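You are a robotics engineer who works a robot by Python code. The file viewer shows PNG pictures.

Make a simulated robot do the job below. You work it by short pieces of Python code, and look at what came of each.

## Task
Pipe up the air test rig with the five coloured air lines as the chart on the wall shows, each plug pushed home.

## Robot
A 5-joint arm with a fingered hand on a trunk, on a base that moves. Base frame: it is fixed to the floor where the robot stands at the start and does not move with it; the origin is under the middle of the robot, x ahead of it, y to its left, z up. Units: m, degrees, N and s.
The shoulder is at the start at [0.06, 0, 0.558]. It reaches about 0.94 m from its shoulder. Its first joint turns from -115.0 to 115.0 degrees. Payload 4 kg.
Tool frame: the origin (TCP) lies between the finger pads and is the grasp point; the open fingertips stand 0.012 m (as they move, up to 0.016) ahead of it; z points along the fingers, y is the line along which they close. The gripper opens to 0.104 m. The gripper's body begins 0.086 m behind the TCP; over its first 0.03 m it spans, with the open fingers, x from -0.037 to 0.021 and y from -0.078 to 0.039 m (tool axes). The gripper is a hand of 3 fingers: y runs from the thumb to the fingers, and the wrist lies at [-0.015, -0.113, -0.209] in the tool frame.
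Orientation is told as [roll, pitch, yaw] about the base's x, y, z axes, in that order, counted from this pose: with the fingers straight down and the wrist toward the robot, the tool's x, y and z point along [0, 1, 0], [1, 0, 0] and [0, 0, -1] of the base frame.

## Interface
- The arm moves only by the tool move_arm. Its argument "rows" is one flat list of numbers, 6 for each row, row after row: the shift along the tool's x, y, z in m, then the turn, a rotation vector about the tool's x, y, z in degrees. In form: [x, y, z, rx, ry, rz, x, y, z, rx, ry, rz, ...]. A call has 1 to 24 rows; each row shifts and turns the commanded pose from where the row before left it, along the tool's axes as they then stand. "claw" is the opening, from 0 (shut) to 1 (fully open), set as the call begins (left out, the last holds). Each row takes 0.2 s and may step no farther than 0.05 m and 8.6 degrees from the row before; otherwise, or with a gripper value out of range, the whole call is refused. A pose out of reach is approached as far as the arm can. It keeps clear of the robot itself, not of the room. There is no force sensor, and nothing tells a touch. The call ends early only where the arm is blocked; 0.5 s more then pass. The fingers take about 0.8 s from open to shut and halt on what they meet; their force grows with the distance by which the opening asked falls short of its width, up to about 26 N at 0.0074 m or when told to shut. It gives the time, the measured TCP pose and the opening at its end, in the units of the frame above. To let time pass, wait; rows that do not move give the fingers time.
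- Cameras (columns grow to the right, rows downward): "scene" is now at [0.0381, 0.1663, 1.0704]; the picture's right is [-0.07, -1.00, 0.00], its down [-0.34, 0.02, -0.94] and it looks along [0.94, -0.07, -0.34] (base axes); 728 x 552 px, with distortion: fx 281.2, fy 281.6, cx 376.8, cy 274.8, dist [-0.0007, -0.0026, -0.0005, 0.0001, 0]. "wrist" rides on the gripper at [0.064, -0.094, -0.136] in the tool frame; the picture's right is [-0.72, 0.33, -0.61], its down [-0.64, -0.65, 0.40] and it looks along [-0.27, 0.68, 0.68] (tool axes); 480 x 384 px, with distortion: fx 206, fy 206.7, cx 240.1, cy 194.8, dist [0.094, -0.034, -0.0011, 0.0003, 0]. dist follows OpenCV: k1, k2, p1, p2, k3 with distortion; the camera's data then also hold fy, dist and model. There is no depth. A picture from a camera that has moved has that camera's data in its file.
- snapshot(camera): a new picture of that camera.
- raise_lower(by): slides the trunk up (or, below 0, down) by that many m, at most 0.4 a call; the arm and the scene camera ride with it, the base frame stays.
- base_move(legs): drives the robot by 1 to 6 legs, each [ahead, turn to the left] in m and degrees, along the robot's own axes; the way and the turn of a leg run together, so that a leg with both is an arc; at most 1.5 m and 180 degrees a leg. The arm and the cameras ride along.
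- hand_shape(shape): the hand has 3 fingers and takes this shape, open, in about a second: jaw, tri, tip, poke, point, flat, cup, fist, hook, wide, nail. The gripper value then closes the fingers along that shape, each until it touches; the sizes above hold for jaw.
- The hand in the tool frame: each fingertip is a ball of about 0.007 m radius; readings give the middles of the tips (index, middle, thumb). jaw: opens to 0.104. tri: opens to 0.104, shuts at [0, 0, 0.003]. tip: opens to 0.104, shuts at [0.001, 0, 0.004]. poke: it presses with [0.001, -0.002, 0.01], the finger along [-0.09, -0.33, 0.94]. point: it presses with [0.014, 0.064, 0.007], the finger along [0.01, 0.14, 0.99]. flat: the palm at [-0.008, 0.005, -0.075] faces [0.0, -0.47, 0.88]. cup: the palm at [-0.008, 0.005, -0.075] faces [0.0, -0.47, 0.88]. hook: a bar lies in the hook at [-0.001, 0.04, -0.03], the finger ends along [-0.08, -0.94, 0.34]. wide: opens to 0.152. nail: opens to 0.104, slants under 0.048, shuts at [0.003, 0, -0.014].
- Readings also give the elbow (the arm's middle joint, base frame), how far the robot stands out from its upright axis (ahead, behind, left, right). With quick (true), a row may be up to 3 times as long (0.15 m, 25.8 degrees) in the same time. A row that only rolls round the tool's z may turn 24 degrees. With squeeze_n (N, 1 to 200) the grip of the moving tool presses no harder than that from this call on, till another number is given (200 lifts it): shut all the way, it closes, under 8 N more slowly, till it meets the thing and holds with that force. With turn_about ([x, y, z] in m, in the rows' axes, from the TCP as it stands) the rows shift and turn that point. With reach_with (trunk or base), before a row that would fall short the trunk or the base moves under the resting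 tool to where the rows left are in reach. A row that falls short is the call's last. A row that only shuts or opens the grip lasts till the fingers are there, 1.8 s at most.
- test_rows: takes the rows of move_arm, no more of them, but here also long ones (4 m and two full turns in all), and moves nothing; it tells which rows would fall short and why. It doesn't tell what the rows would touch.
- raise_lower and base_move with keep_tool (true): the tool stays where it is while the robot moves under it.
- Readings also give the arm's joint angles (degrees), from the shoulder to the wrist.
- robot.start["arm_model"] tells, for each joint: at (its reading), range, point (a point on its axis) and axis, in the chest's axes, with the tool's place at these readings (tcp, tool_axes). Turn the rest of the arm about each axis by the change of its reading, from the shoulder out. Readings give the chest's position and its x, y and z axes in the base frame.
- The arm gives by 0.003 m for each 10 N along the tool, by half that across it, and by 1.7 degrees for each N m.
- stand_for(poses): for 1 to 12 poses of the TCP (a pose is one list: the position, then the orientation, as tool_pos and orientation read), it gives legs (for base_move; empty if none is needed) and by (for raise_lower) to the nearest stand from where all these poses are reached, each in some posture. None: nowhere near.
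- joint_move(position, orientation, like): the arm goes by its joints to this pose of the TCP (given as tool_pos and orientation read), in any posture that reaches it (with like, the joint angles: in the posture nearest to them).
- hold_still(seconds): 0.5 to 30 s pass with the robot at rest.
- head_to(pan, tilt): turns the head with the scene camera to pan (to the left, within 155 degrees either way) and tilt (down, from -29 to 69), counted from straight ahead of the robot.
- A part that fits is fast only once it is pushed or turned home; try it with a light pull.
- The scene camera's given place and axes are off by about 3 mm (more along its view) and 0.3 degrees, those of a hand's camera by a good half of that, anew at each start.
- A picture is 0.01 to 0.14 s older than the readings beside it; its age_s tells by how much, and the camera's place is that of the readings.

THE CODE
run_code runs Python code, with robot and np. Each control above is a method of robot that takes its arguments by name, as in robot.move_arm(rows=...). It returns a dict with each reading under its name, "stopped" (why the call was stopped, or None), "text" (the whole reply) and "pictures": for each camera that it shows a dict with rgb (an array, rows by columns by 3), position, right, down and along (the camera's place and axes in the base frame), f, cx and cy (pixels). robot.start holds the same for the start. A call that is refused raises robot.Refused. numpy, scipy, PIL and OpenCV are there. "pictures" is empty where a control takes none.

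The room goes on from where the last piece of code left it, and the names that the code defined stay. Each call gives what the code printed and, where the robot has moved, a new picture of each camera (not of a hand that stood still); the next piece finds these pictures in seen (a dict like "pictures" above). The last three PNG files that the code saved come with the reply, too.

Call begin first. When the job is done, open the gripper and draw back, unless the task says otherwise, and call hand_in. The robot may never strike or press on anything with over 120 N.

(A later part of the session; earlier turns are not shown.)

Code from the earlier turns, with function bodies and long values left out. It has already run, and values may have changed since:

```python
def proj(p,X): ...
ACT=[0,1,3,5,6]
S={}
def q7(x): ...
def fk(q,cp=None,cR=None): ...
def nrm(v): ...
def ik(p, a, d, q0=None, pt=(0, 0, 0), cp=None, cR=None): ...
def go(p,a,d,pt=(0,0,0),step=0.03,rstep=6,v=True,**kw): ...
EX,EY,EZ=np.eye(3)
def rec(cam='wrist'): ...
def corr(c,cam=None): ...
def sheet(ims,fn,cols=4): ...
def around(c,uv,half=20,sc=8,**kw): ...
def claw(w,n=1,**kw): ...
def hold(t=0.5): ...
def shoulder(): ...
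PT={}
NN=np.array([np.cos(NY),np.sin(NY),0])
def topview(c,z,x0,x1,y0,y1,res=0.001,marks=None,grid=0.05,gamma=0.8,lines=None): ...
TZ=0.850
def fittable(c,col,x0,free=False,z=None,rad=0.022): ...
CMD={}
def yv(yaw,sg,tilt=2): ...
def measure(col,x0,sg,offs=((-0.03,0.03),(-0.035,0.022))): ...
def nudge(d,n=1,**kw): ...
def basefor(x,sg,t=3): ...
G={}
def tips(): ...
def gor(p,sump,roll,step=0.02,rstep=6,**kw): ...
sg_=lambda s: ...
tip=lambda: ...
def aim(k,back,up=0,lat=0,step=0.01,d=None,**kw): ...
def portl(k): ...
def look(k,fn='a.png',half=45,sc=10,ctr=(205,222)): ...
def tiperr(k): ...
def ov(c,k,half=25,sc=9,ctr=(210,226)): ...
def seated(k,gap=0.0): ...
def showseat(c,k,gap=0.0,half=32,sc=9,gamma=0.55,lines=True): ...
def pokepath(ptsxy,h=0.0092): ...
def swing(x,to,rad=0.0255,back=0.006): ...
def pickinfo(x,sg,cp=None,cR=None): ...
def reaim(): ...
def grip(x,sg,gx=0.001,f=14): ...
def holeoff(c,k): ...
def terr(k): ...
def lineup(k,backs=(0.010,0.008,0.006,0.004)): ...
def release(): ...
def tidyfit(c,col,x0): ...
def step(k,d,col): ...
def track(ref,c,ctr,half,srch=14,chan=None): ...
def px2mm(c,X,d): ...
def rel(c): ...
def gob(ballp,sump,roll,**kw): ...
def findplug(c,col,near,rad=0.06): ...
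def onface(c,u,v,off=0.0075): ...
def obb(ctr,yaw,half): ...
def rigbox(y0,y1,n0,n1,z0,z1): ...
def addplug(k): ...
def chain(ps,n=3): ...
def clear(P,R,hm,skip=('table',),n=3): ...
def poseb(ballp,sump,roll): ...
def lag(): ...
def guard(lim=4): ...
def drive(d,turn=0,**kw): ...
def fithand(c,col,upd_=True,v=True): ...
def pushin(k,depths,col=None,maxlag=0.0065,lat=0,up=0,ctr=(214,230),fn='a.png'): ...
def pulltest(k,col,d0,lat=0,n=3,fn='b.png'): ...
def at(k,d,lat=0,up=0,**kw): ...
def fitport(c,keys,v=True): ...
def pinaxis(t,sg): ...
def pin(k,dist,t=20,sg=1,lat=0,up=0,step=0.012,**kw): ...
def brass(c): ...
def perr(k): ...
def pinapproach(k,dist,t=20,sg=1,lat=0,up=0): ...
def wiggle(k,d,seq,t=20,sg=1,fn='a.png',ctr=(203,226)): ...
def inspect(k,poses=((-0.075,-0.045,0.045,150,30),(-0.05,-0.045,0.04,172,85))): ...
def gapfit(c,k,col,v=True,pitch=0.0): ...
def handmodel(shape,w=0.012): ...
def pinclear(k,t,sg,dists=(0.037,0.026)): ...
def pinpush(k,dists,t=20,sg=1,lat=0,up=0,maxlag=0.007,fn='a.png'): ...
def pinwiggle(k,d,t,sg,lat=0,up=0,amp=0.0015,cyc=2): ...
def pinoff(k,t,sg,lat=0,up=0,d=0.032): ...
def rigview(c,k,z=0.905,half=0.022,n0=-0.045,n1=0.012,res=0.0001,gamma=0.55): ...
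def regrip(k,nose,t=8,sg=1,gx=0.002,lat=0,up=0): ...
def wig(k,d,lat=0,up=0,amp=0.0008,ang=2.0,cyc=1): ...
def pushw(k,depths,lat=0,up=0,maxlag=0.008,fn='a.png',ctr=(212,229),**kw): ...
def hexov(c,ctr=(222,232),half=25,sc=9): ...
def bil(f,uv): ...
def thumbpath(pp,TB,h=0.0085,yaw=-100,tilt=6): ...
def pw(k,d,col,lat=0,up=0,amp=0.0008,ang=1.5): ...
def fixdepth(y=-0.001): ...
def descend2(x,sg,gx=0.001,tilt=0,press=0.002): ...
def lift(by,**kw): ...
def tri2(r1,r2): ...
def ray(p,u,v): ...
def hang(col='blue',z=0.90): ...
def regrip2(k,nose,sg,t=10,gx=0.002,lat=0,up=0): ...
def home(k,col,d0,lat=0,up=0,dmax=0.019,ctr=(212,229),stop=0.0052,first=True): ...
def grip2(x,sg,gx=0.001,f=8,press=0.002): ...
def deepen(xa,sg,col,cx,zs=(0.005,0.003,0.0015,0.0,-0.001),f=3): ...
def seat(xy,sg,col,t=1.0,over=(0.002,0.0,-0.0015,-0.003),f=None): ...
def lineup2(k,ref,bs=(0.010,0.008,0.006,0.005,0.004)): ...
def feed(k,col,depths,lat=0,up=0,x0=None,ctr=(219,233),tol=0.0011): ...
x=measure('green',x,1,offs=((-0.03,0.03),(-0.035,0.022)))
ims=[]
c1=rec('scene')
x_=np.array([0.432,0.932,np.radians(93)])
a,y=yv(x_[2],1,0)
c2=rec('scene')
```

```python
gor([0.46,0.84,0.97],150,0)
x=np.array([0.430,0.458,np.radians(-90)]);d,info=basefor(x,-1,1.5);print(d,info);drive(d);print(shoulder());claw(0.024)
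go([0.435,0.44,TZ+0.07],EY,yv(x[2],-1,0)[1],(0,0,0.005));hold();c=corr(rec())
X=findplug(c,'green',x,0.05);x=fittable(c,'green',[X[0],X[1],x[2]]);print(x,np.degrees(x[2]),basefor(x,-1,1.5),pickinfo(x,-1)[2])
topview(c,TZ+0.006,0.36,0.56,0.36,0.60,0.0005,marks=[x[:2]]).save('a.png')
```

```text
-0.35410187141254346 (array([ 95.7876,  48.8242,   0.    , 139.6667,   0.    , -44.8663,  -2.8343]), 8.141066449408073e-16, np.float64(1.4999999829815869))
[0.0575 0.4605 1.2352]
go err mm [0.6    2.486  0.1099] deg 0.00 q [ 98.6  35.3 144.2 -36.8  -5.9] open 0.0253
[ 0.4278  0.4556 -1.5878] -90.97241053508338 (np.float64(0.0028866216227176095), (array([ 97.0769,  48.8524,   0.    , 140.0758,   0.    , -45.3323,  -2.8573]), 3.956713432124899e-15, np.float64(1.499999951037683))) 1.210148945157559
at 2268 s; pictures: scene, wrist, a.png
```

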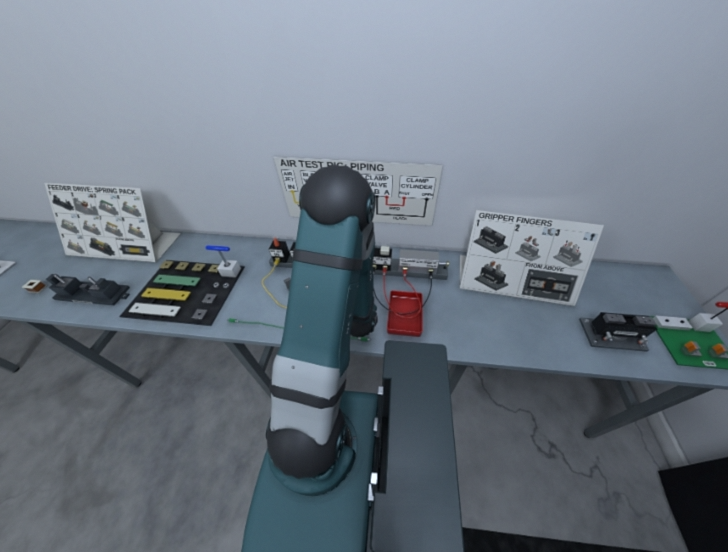

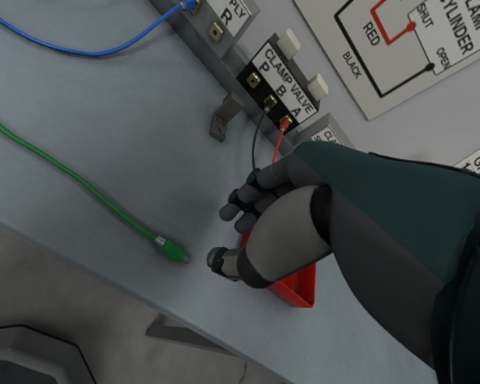

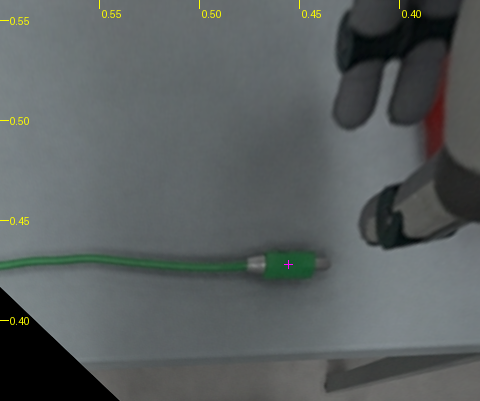

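```python
x=measure('green',x,-1,offs=((-0.02,0.03),(-0.022,0.022)));print(x,pickinfo(x,-1))
grip2(x,-1,gx=0.0022,f=6,press=0.0022);print(G,fithand(S['c'],'green',False))
k='cP';h=S['cR'][:,0].copy();h[2]=0
for t in (1,3):
  for ns,up in ((0.005,0),(-0.004,0),(-0.008,0),(-0.012,0),(-0.010,0.01)):
    q,e=ik(PT[k]+NN*ns+EZ*up,pinaxis(t,-1),NN,q7([90,65,60,50,-90]),tip());print(t,ns,q[ACT].round(),clear(*fk(q)[:2],handmodel('tri',0.008),n=4))
```

```text
fit [0.4295 0.4539] -91.6 read err [0.1 0.1 0.1]
fit [0.43   0.4553] -91.8 read err [ 1.  -0.4  0.3]
[ 0.4298  0.4546 -1.6006] (array([ 96.8974,  48.8568,   0.    , 139.8017,   0.    , -45.043 ,  -1.7085]), 2.8603458086344912e-15, np.float64(0.8285513685059314))
err [0.2 0.6 0.6]
at [-1.6 -0.2  0. ] t 0.8
open 0.0107 [[8.5, 11.1, 3.6], [-8.1, 12.3, 4.0], [0.6, -13.5, 2.9]]
in hand: along -1.8 lat -1.4 turn -0.1 [-0.0005  0.0002  0.0057] [-0.9999  0.0015  0.013 ]
{'a': array([-0.9999,  0.    ,  0.014 ]), 'c': array([-0.0022, -0.001 ,  0.0065]), 'b': array([ 0.0009, -0.0006,  0.0006]), 'x0': np.float64(-0.0006059348510478258), 'pb': array([-0.0001, -0.0009, -0.0005])} [-0.0018 -0.0014 -0.0017]
1 0.005 [ 86.  71.  51.  56. -85.] [('blocks', 0.8), ('portcP', 3.9), ('buttons', 4.7), ('portR', 12.6)]
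1 -0.004 [ 86.  69.  55.  54. -85.] [('blocks', 9.8), ('portcP', 12.7), ('clip2', 13.0), ('buttons', 13.7)]
1 -0.008 [ 86.  69.  57.  53. -85.] [('clip2', 9.2), ('blocks', 13.8), ('portcP', 16.7), ('buttons', 17.7)]
1 -0.012 [ 86.  68.  59.  52. -85.] [('clip2', 5.4), ('blocks', 17.8), ('portcP', 20.7), ('buttons', 21.7)]
1 -0.01 [ 86.  67.  58.  54. -85.] [('clip2', 10.5), ('blocks', 16.4), ('portcP', 18.7), ('buttons', 21.0)]
3 0.005 [ 86.  70.  55.  53. -86.] [('blocks', 3.7), ('portcP', 3.9), ('buttons', 8.3), ('portR', 13.4)]
3 -0.004 [ 86.  68.  58.  51. -86.] [('blocks', 12.7), ('clip2', 12.8), ('portcP', 12.8), ('buttons', 17.3)]
3 -0.008 [ 86.  67.  60.  50. -86.] [('clip2', 8.9), ('blocks', 16.7), ('portcP', 16.7), ('portR', 21.0)]
3 -0.012 [ 86.  66.  62.  49. -86.] [('clip2', 5.1), ('blocks', 20.7), ('portcP', 20.7), ('plugcB', 22.9)]
3 -0.01 [ 86.  66.  61.  50. -86.] [('clip2', 9.8), ('portcP', 18.7), ('blocks', 19.1), ('buttons', 24.4)]
at 2281 s; pictures: scene, wrist, a.png, b.png
```

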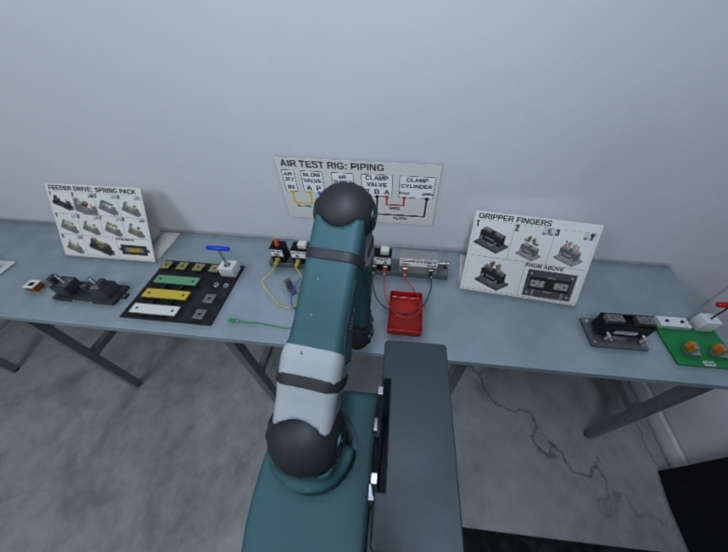

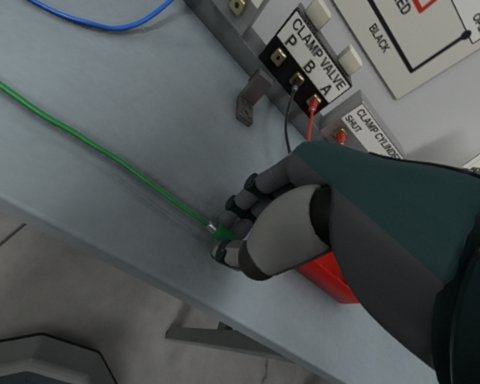

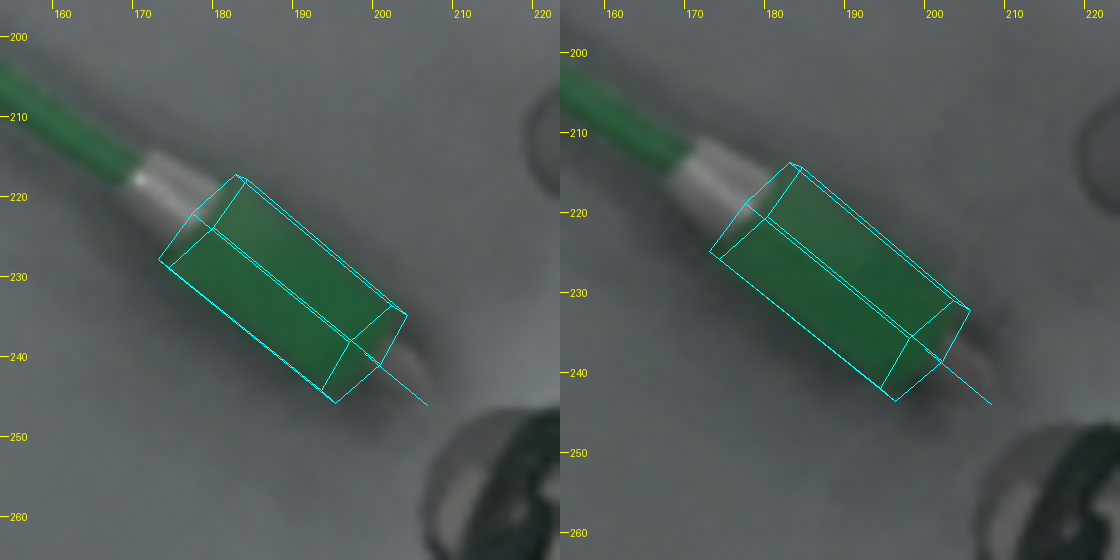

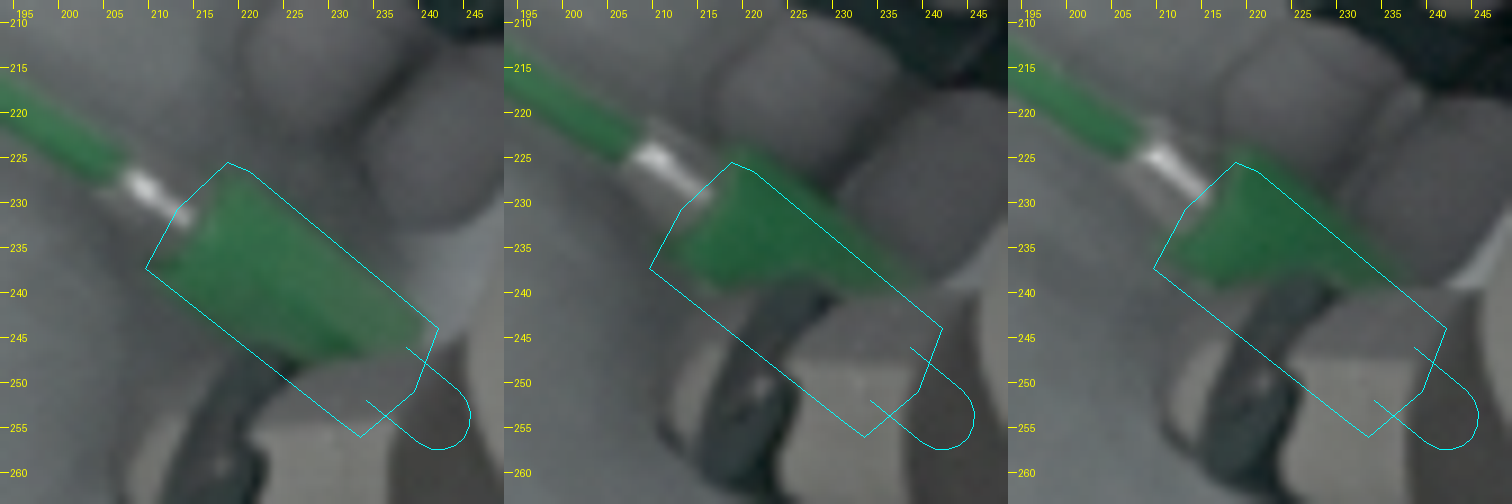

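```python
gor([0.46,0.465,0.93],148,-8,step=0.02);gor([0.56,0.52,0.965],160,-35,step=0.02);gor([0.64,0.53,0.96],172,-65,step=0.02)
hold();c=corr(rec());x_=fithand(c,'green');tips();fixdepth(-0.0004)
tt=G['c']+G['a']*0.022;a_true=G['a'].copy();G['a']=nrm(a_true+[0,0,0.03]);G['c']=tt-G['a']*0.022
aim(k,0.012,0.03,0.004);hold();c=corr(rec());c2=rec('scene')
sheet([hexov(c,half=22,sc=10,ctr=(220,232)),topview(c2,TZ+0.004,0.34,0.72,0.4,1.0,0.0009,grid=0.1)],'a.png',2)
```

```text
in hand: along -1.9 lat -0.7 turn 0.8 [-0.0003 -0.0005  0.0061] [-0.9997 -0.0124  0.0219]
open 0.0105 [[8.5, 11.1, 3.6], [-9.0, 10.9, 3.4], [0.6, -13.5, 2.9]]
c [-0.0003 -0.0004  0.0062] a [-0.9997 -0.0124  0.0219]
go err mm [-1.2631  0.6895 -1.0795] deg 0.35 q [ 85.5  63.8  61.6  52.6 -86.3] open 0.0095
at 2289 s; pictures: scene, wrist, a.png
```

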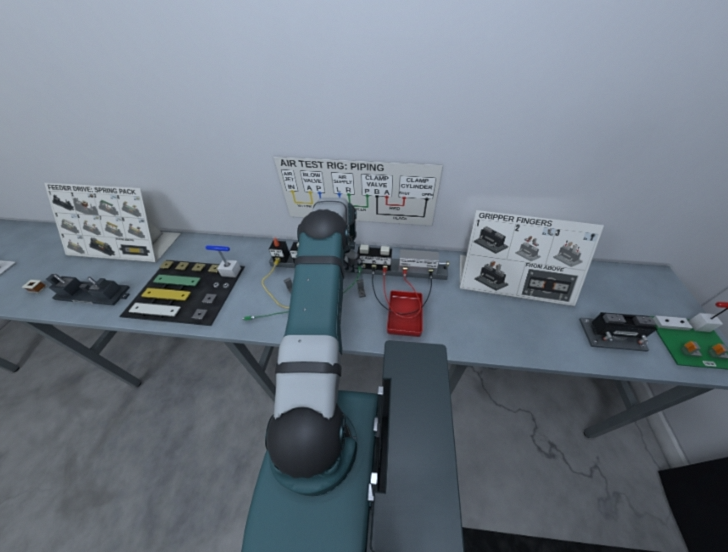

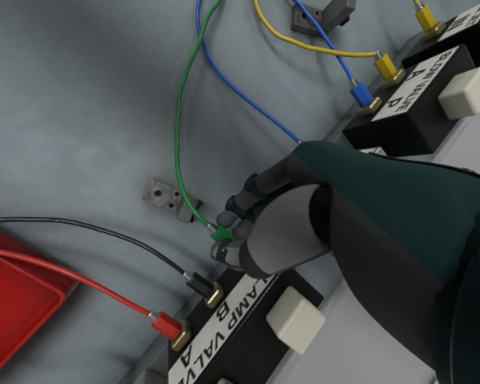

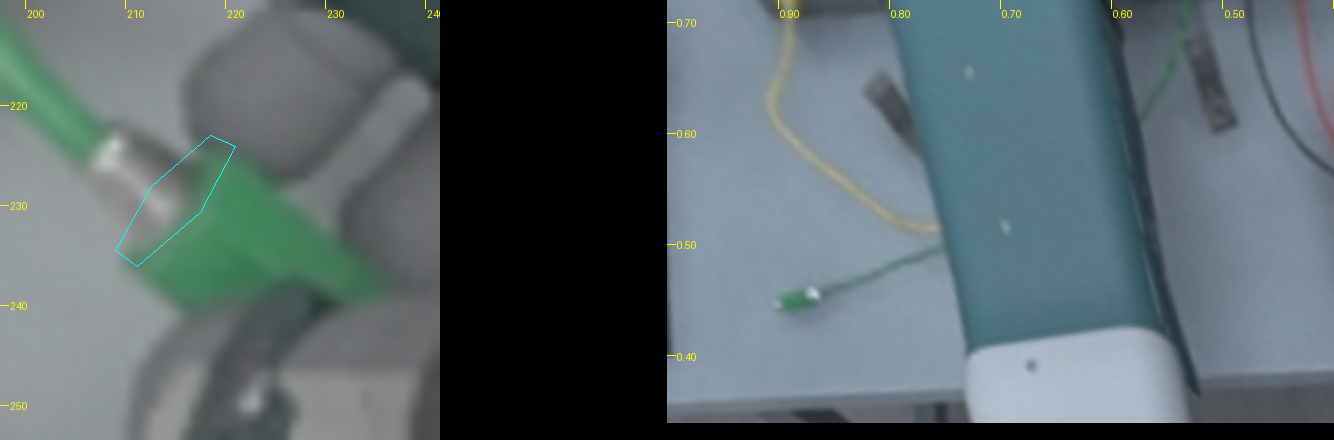

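```python
G['c']=G['c']+G['a']*0.0006
aim(k,0.010,0.012,0.002,step=0.006);lineup2(k,'cB',bs=(0.009,0.008,0.006,0.005,0.004));print(fithand(S['c'],'green',False))
```

```text
go err mm [-1.4538 -1.6881 -2.1745] deg 0.35 q [ 85.8  66.   60.3  51.6 -86.6] open 0.0095
[[0.9, -1.2, 1.2], [0.8, -1.6, -0.3], [0.8, -1.6, 0.8], [1.4, -2.1, -1.3], [0.2, -0.6, -0.1]] [ 0.0008 -0.0014  0.0001]
open 0.008 [[8.2, 11.4, 4.4], [-7.5, 11.2, 3.0], [-1.7, -12.8, 2.7]]
in hand: along -0.7 lat 0.3 turn -1.9 [-0.0003 -0.0007  0.0057] [-0.9993  0.0148  0.0337]
[-0.0007  0.0003 -0.0327]
at 2296 s; pictures: scene, wrist, a.png
```

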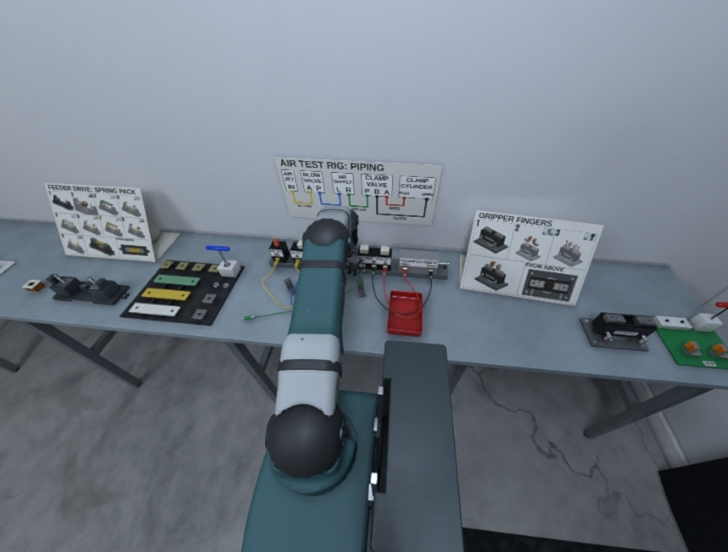

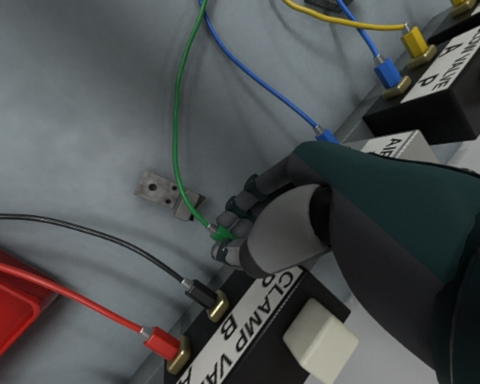

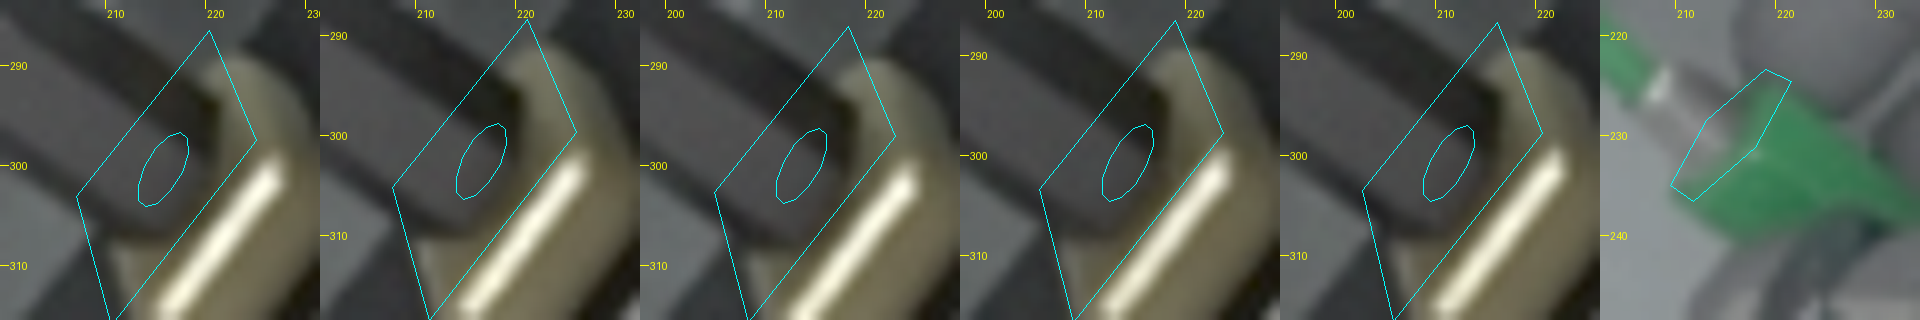

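```python
x0=feed(k,'green',[-0.0015,0.0,0.0015,0.003,0.0045],lat=-0.0001,up=0.0002)
```

```text
want -1.5 got [-1.3 -0.7  0.7] lag -0.2 slip -0.4 lat -0.0 turn 0.1 => nose -1.7 open 0.0081
want 0.0 got [ 0.5 -0.1  0.8] lag -0.5 slip -1.0 lat -0.1 turn 1.6 => nose -0.5 open 0.0076
want 1.5 got [1.1 0.1 0.5] lag 0.4 slip -1.5 lat 0.0 turn -0.3 => nose -0.4 open 0.0076
want 3.0 got [2.4 0.5 0.1] lag 0.6 slip -1.8 lat 0.0 turn -0.2 => nose 0.6 open 0.008
want 4.5 got [ 3.6  0.5 -1.5] lag 0.9 slip -2.2 lat 0.3 turn 1.7 => nose 1.4 open 0.0079
stop
at 2302 s; pictures: scene, wrist, a.png
```

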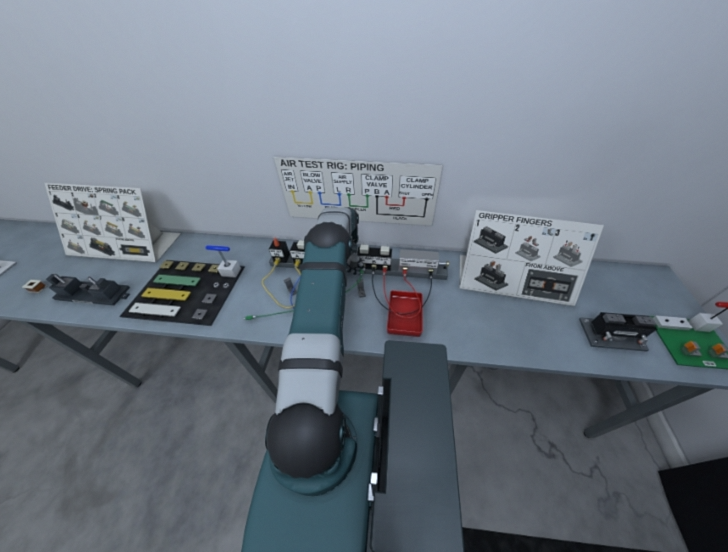

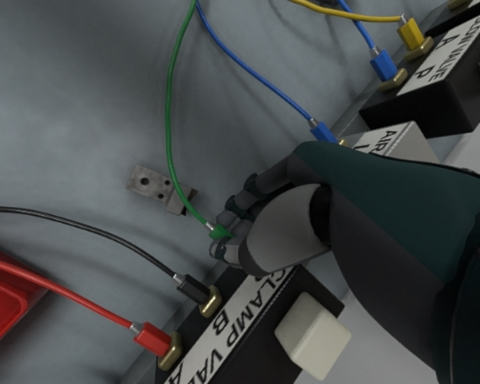

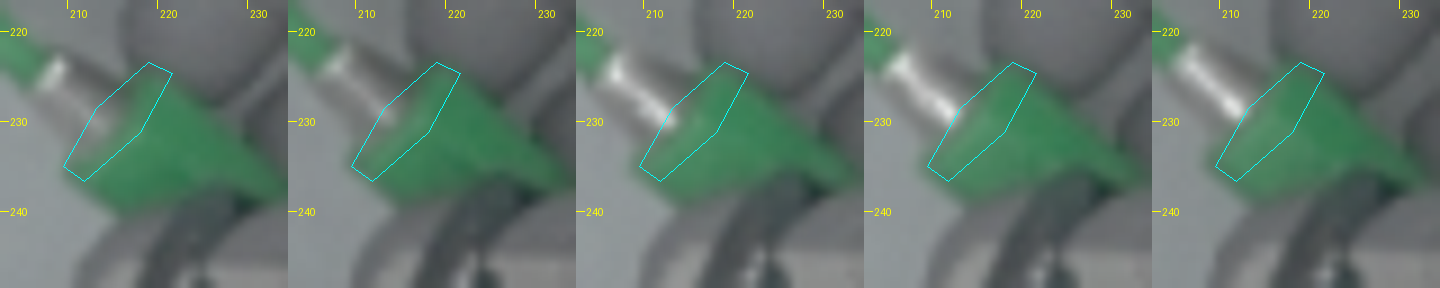

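```python
c=S['c']
sheet([rigview(c,k),rigview(c,'cB'),around(c,proj(c,PT['cB']),20,12,gamma=0.6,lines=[proj(c,l) for l in portl('cB')])],'a.png',3)
```

```text
at 2302 s; pictures: a.png
```

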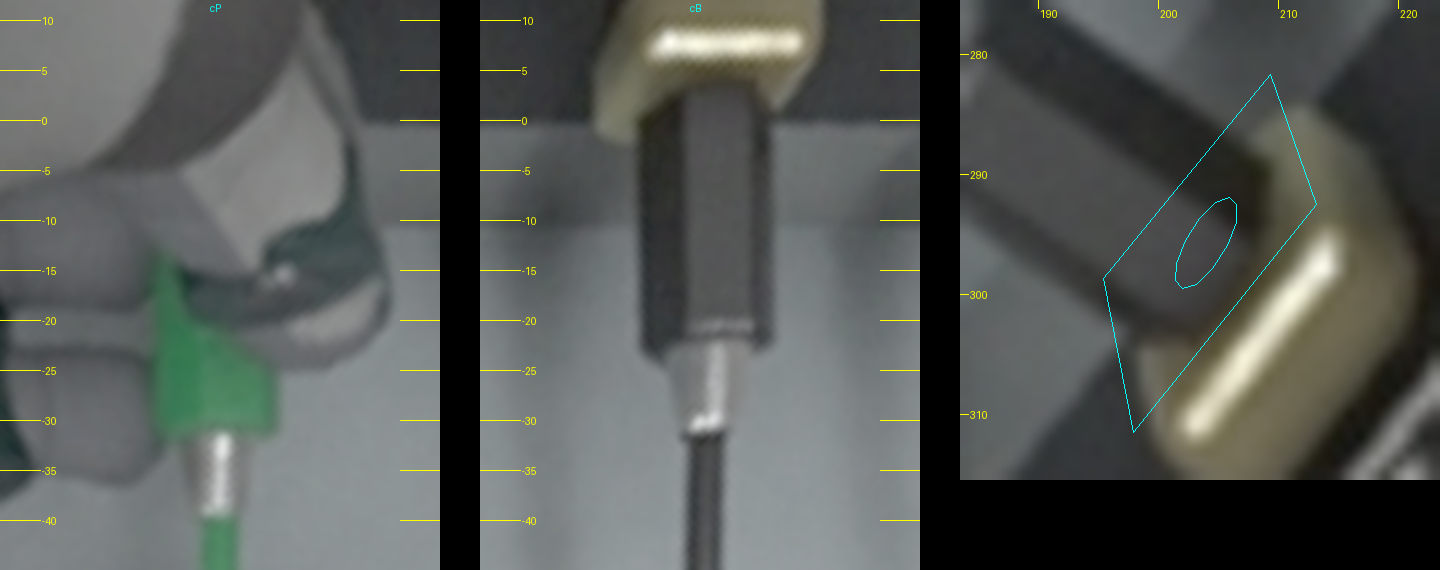

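```python
claw(0,squeeze_n=8);cs=[]
for d in (0.005,0.0065):
    c,m,x_=pw(k,d,'green',lat=-0.0002,up=0.0002,amp=0.0007,ang=1.0);cs.append(c)
    if S['r']['opening']<0.003: break
sheet([rigview(c,kk) for c in cs for kk in (k,'cB')],'a.png',4)
```

```text
want 5.0 got [ 3.8 -0.7  0.3] lag 1.2 slip -2.0 lat 0.4 turn -1.9 => nose 1.8 open 0.0092 [[7.5, 11.2, 4.7], [-8.9, 10.8, 3.5], [0.7, -12.4, 2.8]]
want 6.5 got [5.5 0.9 1.1] lag 1.0 slip -2.5 lat 0.7 turn -1.4 => nose 2.9 open 0.0098 [[8.6, 11.2, 3.6], [-9.1, 10.4, 3.2], [0.7, -12.4, 2.8]]
at 2310 s; pictures: scene, wrist, a.png
```

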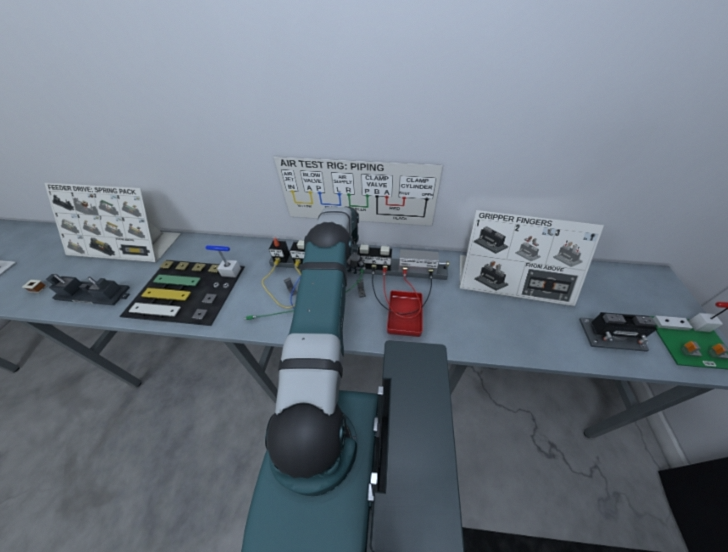

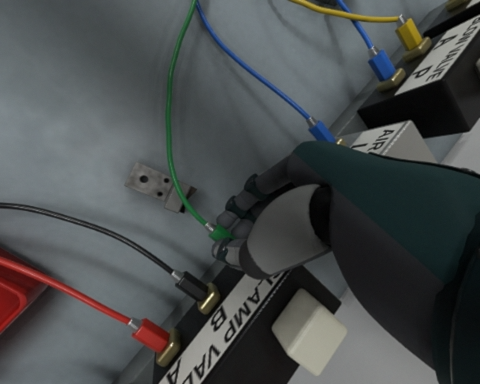

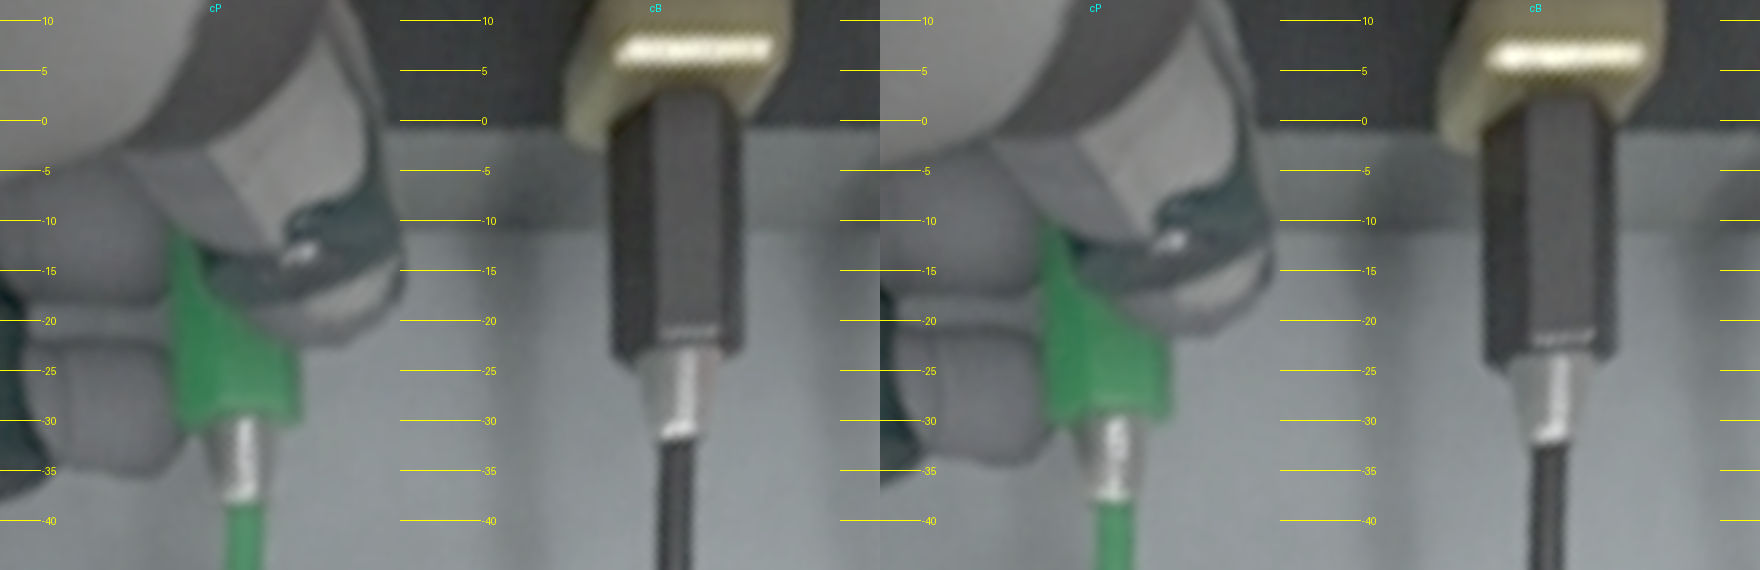

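```python
c,m,x_=pw(k,0.008,'green',lat=0.0002,up=0.0002,amp=0.0006,ang=1.0);c1=c
at(k,0.0072,0.0002,0.0002)
for ns in (0.005,0.011):
    q,e=ik(PT[k]+NN*ns,pinaxis(10,-1),NN,S['q'],np.array([-0.0028,-0.001,0.0036])+pinaxis(10,-1)*0.022);print(clear(*fk(q)[:2],handmodel('tri',0.022),n=4))
cs=regrip2(k,0.0055,-1,t=10,gx=0.0028,lat=-0.0005,up=0.0001)
sheet([rigview(c1,k,res=0.00013),rigview(c1,'cB',res=0.00013),hexov(cs[-1],half=24),rigview(cs[-1],k,res=0.00013)],'a.png',4)
```

```text
want 8.0 got [8.  1.3 0.7] lag 0.0 slip -4.3 lat 1.0 turn 0.1 => nose 3.7 open 0.0082 [[8.6, 11.2, 3.6], [-9.1, 10.4, 3.2], [0.7, -11.1, 3.4]]
[('portcP', 6.4), ('blocks', 11.3), ('portR', 14.9), ('plugcB', 15.9)]
[('portcP', 2.1), ('blocks', 5.3), ('portR', 11.5), ('rail', 13.7)]
hand [ 4.1 -0.   1. ]
at 2317 s; pictures: scene, wrist, a.png
```

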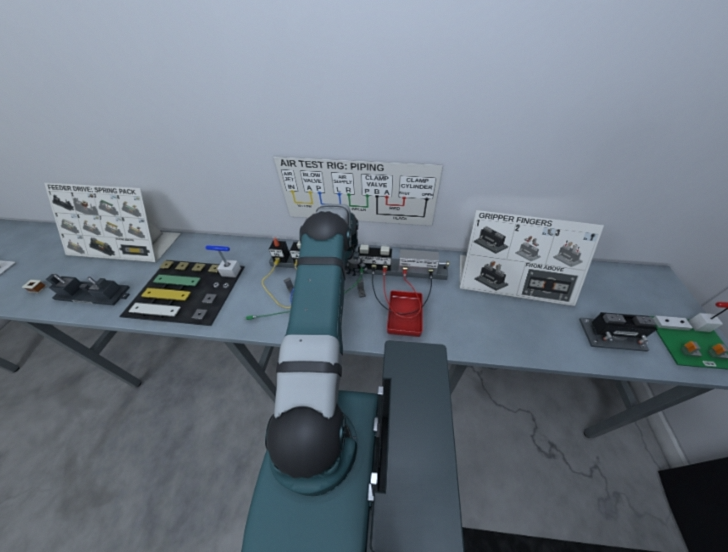

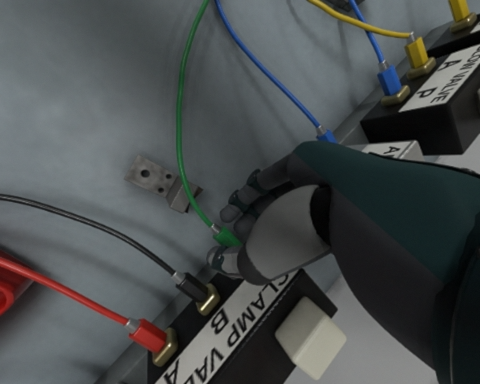

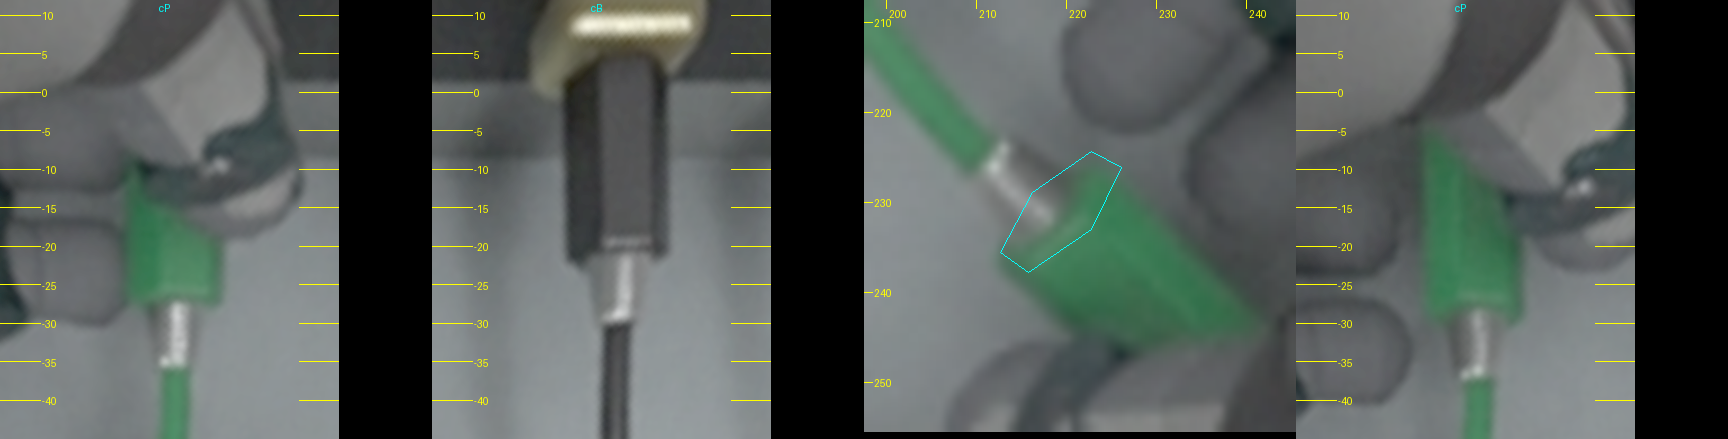

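```python
at(k,0.0058,-0.0006,0.0001)
dl=home(k,'green',0.008,lat=-0.0005,up=0.0001,ctr=(222,232),dmax=0.018)
sheet([rigview(S['c'],k),rigview(S['c'],'cB')],'b.png',2)
```

```text
open 0.0069 [[9.1, 11.8, 3.1], [-8.3, 10.6, 4.7], [0.6, -9.4, 3.1]]
want 8.0 got [ 5.  -0.2  1.3] lag 3.0 slip -2.1 lat -1.1 turn 0.9 => nose 3.0 open 0.007 [[8.5, 11.8, 3.5], [-8.3, 10.6, 4.7], [2.5, -9.6, 3.4]]
want 10.0 got [ 7.1 -0.1 -0.1] lag 2.9 slip -2.6 lat -1.0 turn 1.6 => nose 4.5 open 0.0072 [[8.7, 12.0, 4.1], [-6.8, 11.4, 3.7], [2.5, -9.6, 3.4]]
want 12.0 got [7.4 0.2 1.8] lag 4.6 slip -1.5 lat -1.2 turn 2.0 => nose 5.9 open 0.0075 [[8.7, 12.0, 4.1], [-10.8, 10.4, 4.3], [0.8, -9.0, 3.3]]
want 14.0 got [ 9.2 -0.   1. ] lag 4.8 slip -0.7 lat -1.0 turn 0.7 => nose 8.5 open 0.0076 [[8.7, 12.0, 4.1], [-10.8, 10.4, 4.3], [-0.7, -11.4, 3.0]]
want 15.5 got [10.7  0.2  1.7] lag 4.8 slip -1.4 lat -0.5 turn -0.0 => nose 9.3 open 0.0072 [[8.9, 11.7, 3.7], [-9.7, 10.8, 4.1], [0.1, -11.6, 1.7]]
want 17.0 got [10.3 -0.1  1.2] lag 6.7 slip -1.9 lat -0.6 turn -0.1 => nose 8.4 open 0.0075 [[8.9, 11.7, 3.7], [-9.7, 10.8, 4.1], [1.9, -11.4, 2.7]]
at 2343 s; pictures: scene, wrist, a.png, b.png
```

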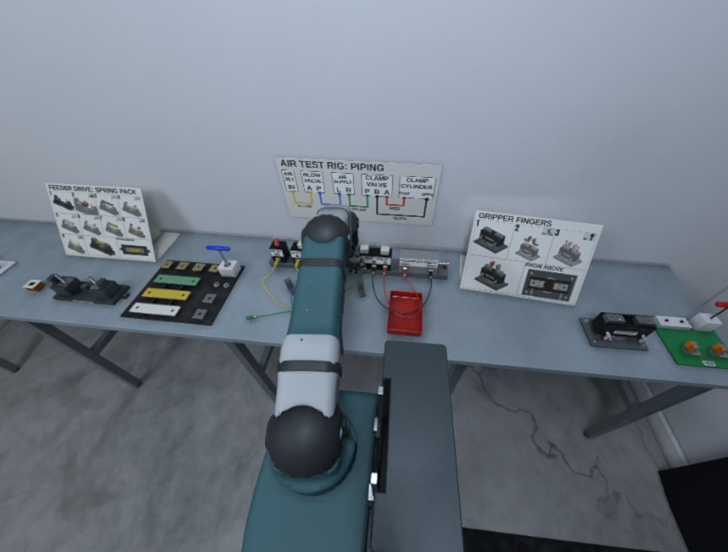

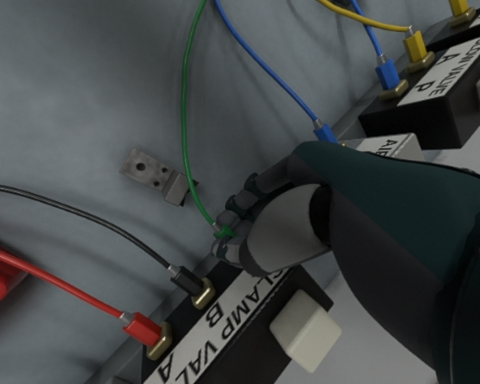

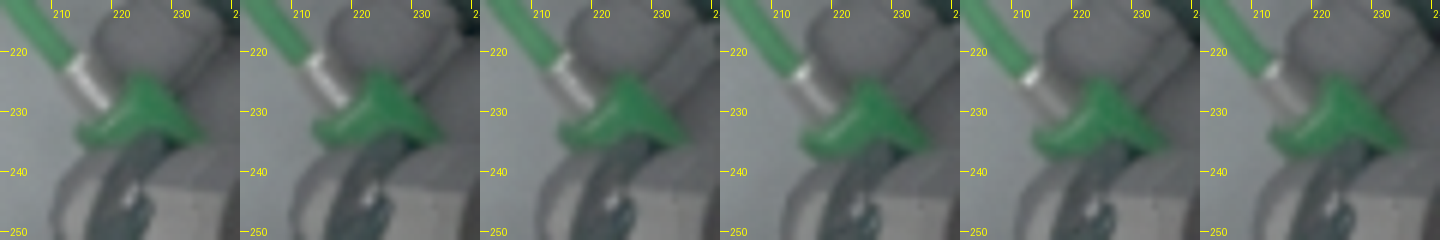

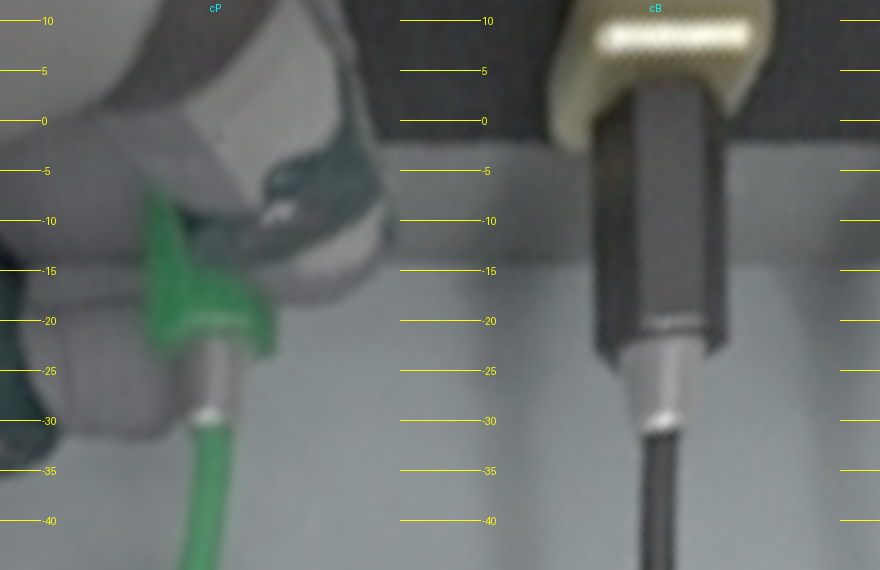

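```python
at(k,0.012,-0.0003,0.0006);hold();release();addplug(k)
gor(PT[k]+[-0.06,0.01,0.07],172,-88);gor([0.61,0.51,1.03],172,-88);gor([0.61,0.49,1.03],172,85,rstep=8)
V=inspect(k,((-0.048,-0.035,0.055,172,85),))
gor([0.58,0.49,1.02],165,60);gor([0.50,0.50,1.0],146,0)
x=np.array([0.45,0.885,np.radians(110)]);d,info=basefor(x,1,1.5);print(d,info);drive(d);print(shoulder());claw(0.024)
go([0.455,0.855,TZ+0.07],EY,yv(x[2],1,0)[1],(0,0,0.005));hold();c=corr(rec())
X=findplug(c,'green',x,0.05);x=fittable(c,'green',[X[0],X[1],x[2]]);print(x,np.degrees(x[2]),basefor(x,1,1.5),pickinfo(x,1)[2])
sheet([rigview(V[0],k),rigview(V[0],'cB'),topview(c,TZ+0.006,0.36,0.60,0.74,1.0,0.00045,marks=[x[:2]])],'a.png',3)
```

```text
0.24154514853448666 (array([ 72.2233,  49.7728,   0.    , 127.4978,   0.    , -33.563 ,   2.0053]), 4.2102793020338396e-16, np.float64(1.499999988093181))
[0.0422 0.7044 1.236 ]
go err mm [-0.4837  1.7038 -0.699 ] deg 0.22 q [ 75.3  37.7 133.8 -28.6  -2.1] open 0.0249
[0.4514 0.8753 1.8882] 108.18543047692488 (np.float64(0.002990359683978827), (array([ 73.5969,  49.8329,   0.    , 128.2856,   0.    , -34.4018,   2.054 ]), 7.816041058999315e-17, np.float64(1.4999999862246607))) 1.7478786515912366
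at 2369 s; pictures: scene, wrist, a.png
```

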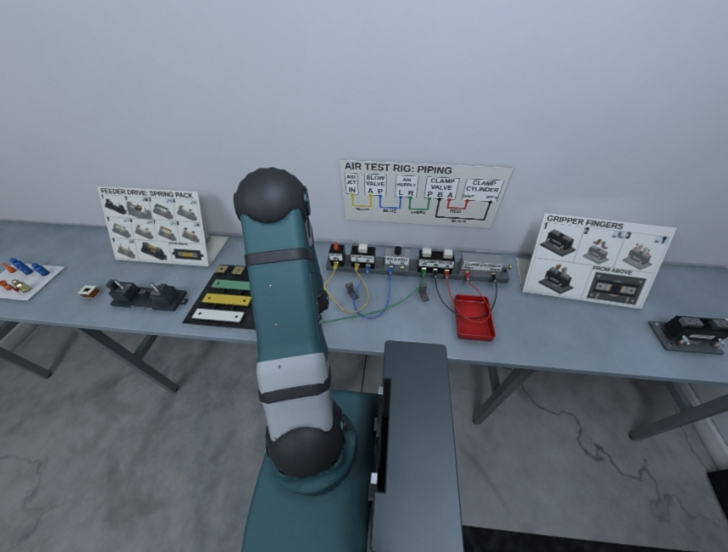

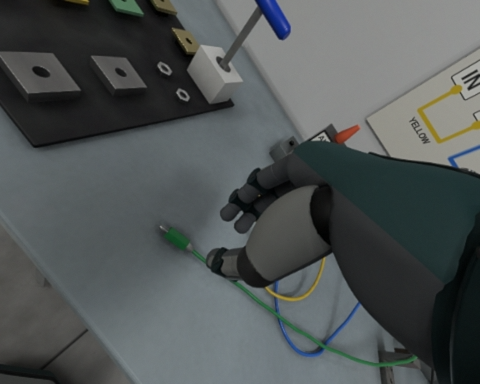

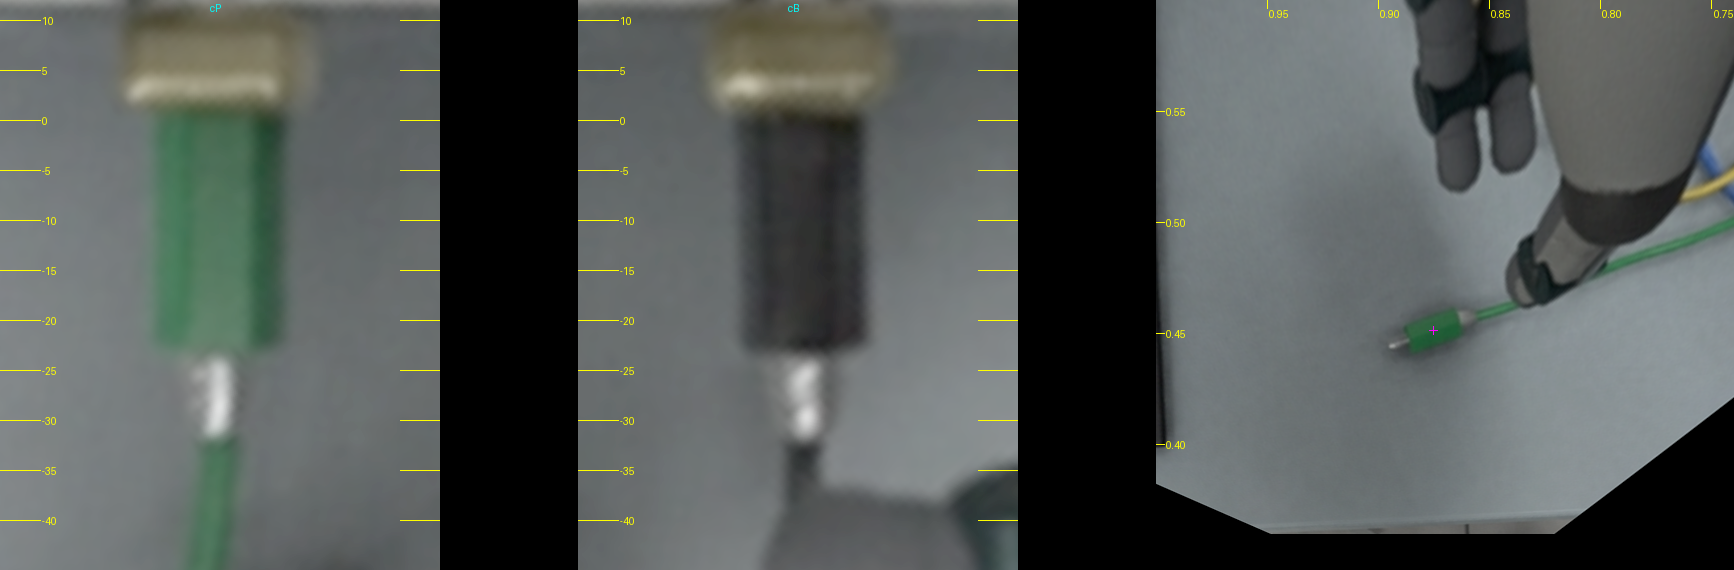

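```python
import inspect as _insp
import builtins
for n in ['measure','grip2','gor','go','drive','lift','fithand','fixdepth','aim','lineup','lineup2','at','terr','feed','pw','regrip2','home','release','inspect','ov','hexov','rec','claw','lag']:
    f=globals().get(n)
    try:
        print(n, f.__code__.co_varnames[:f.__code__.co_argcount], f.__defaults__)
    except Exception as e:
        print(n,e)
print(x, shoulder())
print(hold())
```

```text
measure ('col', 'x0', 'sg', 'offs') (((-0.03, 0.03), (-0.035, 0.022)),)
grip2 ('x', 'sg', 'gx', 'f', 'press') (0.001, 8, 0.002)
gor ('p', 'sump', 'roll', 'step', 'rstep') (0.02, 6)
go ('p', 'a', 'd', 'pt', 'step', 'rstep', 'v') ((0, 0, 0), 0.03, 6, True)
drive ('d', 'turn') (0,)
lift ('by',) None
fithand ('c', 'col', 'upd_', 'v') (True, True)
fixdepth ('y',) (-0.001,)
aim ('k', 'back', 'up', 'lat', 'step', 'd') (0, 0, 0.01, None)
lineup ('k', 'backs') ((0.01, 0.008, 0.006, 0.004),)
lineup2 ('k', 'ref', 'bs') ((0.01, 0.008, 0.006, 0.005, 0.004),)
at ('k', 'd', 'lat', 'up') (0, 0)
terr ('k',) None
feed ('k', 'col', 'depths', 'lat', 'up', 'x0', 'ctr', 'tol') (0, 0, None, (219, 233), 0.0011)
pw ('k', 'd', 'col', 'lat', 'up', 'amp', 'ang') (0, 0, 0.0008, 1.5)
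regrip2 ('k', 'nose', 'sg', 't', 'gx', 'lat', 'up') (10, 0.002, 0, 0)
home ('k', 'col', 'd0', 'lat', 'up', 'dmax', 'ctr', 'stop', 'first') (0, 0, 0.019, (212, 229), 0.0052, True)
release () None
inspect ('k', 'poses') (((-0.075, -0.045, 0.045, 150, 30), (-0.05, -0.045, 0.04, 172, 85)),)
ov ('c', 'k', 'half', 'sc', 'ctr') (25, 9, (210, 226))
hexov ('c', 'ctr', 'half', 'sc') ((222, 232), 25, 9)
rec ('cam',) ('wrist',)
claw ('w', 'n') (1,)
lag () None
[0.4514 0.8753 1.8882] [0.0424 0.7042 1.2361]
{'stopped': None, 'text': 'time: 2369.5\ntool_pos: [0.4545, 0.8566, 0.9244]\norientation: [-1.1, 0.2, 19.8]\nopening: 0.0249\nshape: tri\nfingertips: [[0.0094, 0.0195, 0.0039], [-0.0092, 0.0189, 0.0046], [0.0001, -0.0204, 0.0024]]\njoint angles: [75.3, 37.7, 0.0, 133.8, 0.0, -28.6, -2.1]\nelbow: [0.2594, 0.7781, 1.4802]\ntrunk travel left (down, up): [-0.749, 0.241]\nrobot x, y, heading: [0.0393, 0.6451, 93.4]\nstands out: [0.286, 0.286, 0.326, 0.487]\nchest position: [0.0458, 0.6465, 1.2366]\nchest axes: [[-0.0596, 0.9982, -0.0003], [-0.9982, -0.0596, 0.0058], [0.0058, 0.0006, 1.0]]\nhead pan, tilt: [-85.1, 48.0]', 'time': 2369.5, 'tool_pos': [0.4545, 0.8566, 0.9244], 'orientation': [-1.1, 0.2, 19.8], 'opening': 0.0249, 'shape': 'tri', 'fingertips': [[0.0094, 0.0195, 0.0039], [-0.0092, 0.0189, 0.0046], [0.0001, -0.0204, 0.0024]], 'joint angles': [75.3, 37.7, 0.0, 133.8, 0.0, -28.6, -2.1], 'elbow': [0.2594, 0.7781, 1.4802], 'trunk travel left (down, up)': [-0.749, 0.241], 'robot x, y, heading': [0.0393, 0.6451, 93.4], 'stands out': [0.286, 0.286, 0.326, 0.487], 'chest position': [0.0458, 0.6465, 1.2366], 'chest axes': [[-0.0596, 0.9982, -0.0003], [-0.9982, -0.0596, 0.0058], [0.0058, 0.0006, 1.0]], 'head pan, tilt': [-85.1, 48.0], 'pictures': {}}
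at 2369 s; pictures: scene, wrist
```

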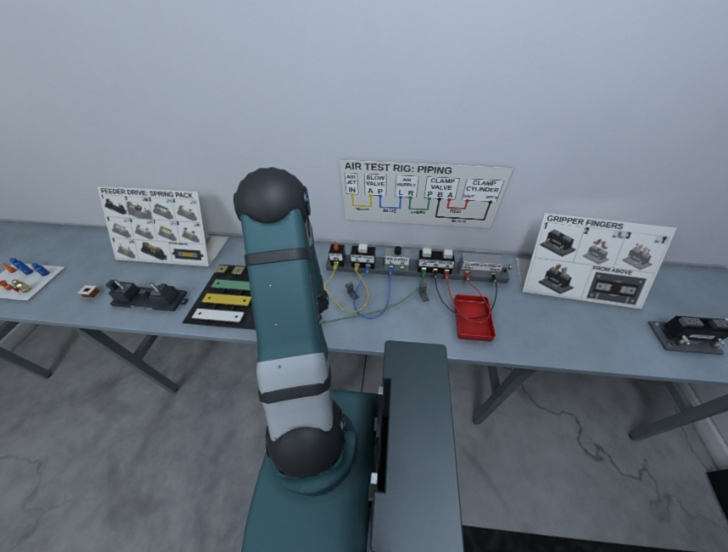

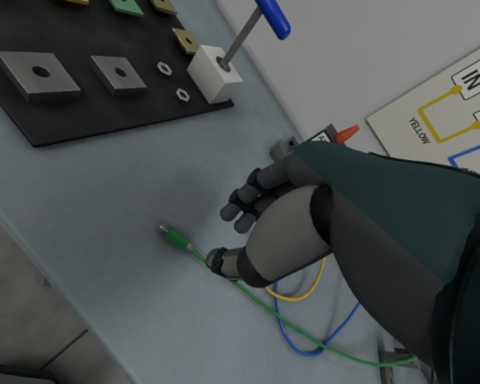

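```python
x=measure('green',x,1,offs=((-0.03,0.03),(-0.035,0.022)))
print(x)
```

```text
fit [0.4523 0.8756] 108.0 read err [0.9 0.4 1.2]
fit [0.4529 0.875 ] 107.9 read err [0.8 0.8 0.1]
[0.4526 0.8753 1.8848]
at 2372 s; pictures: scene, wrist, a.png
```

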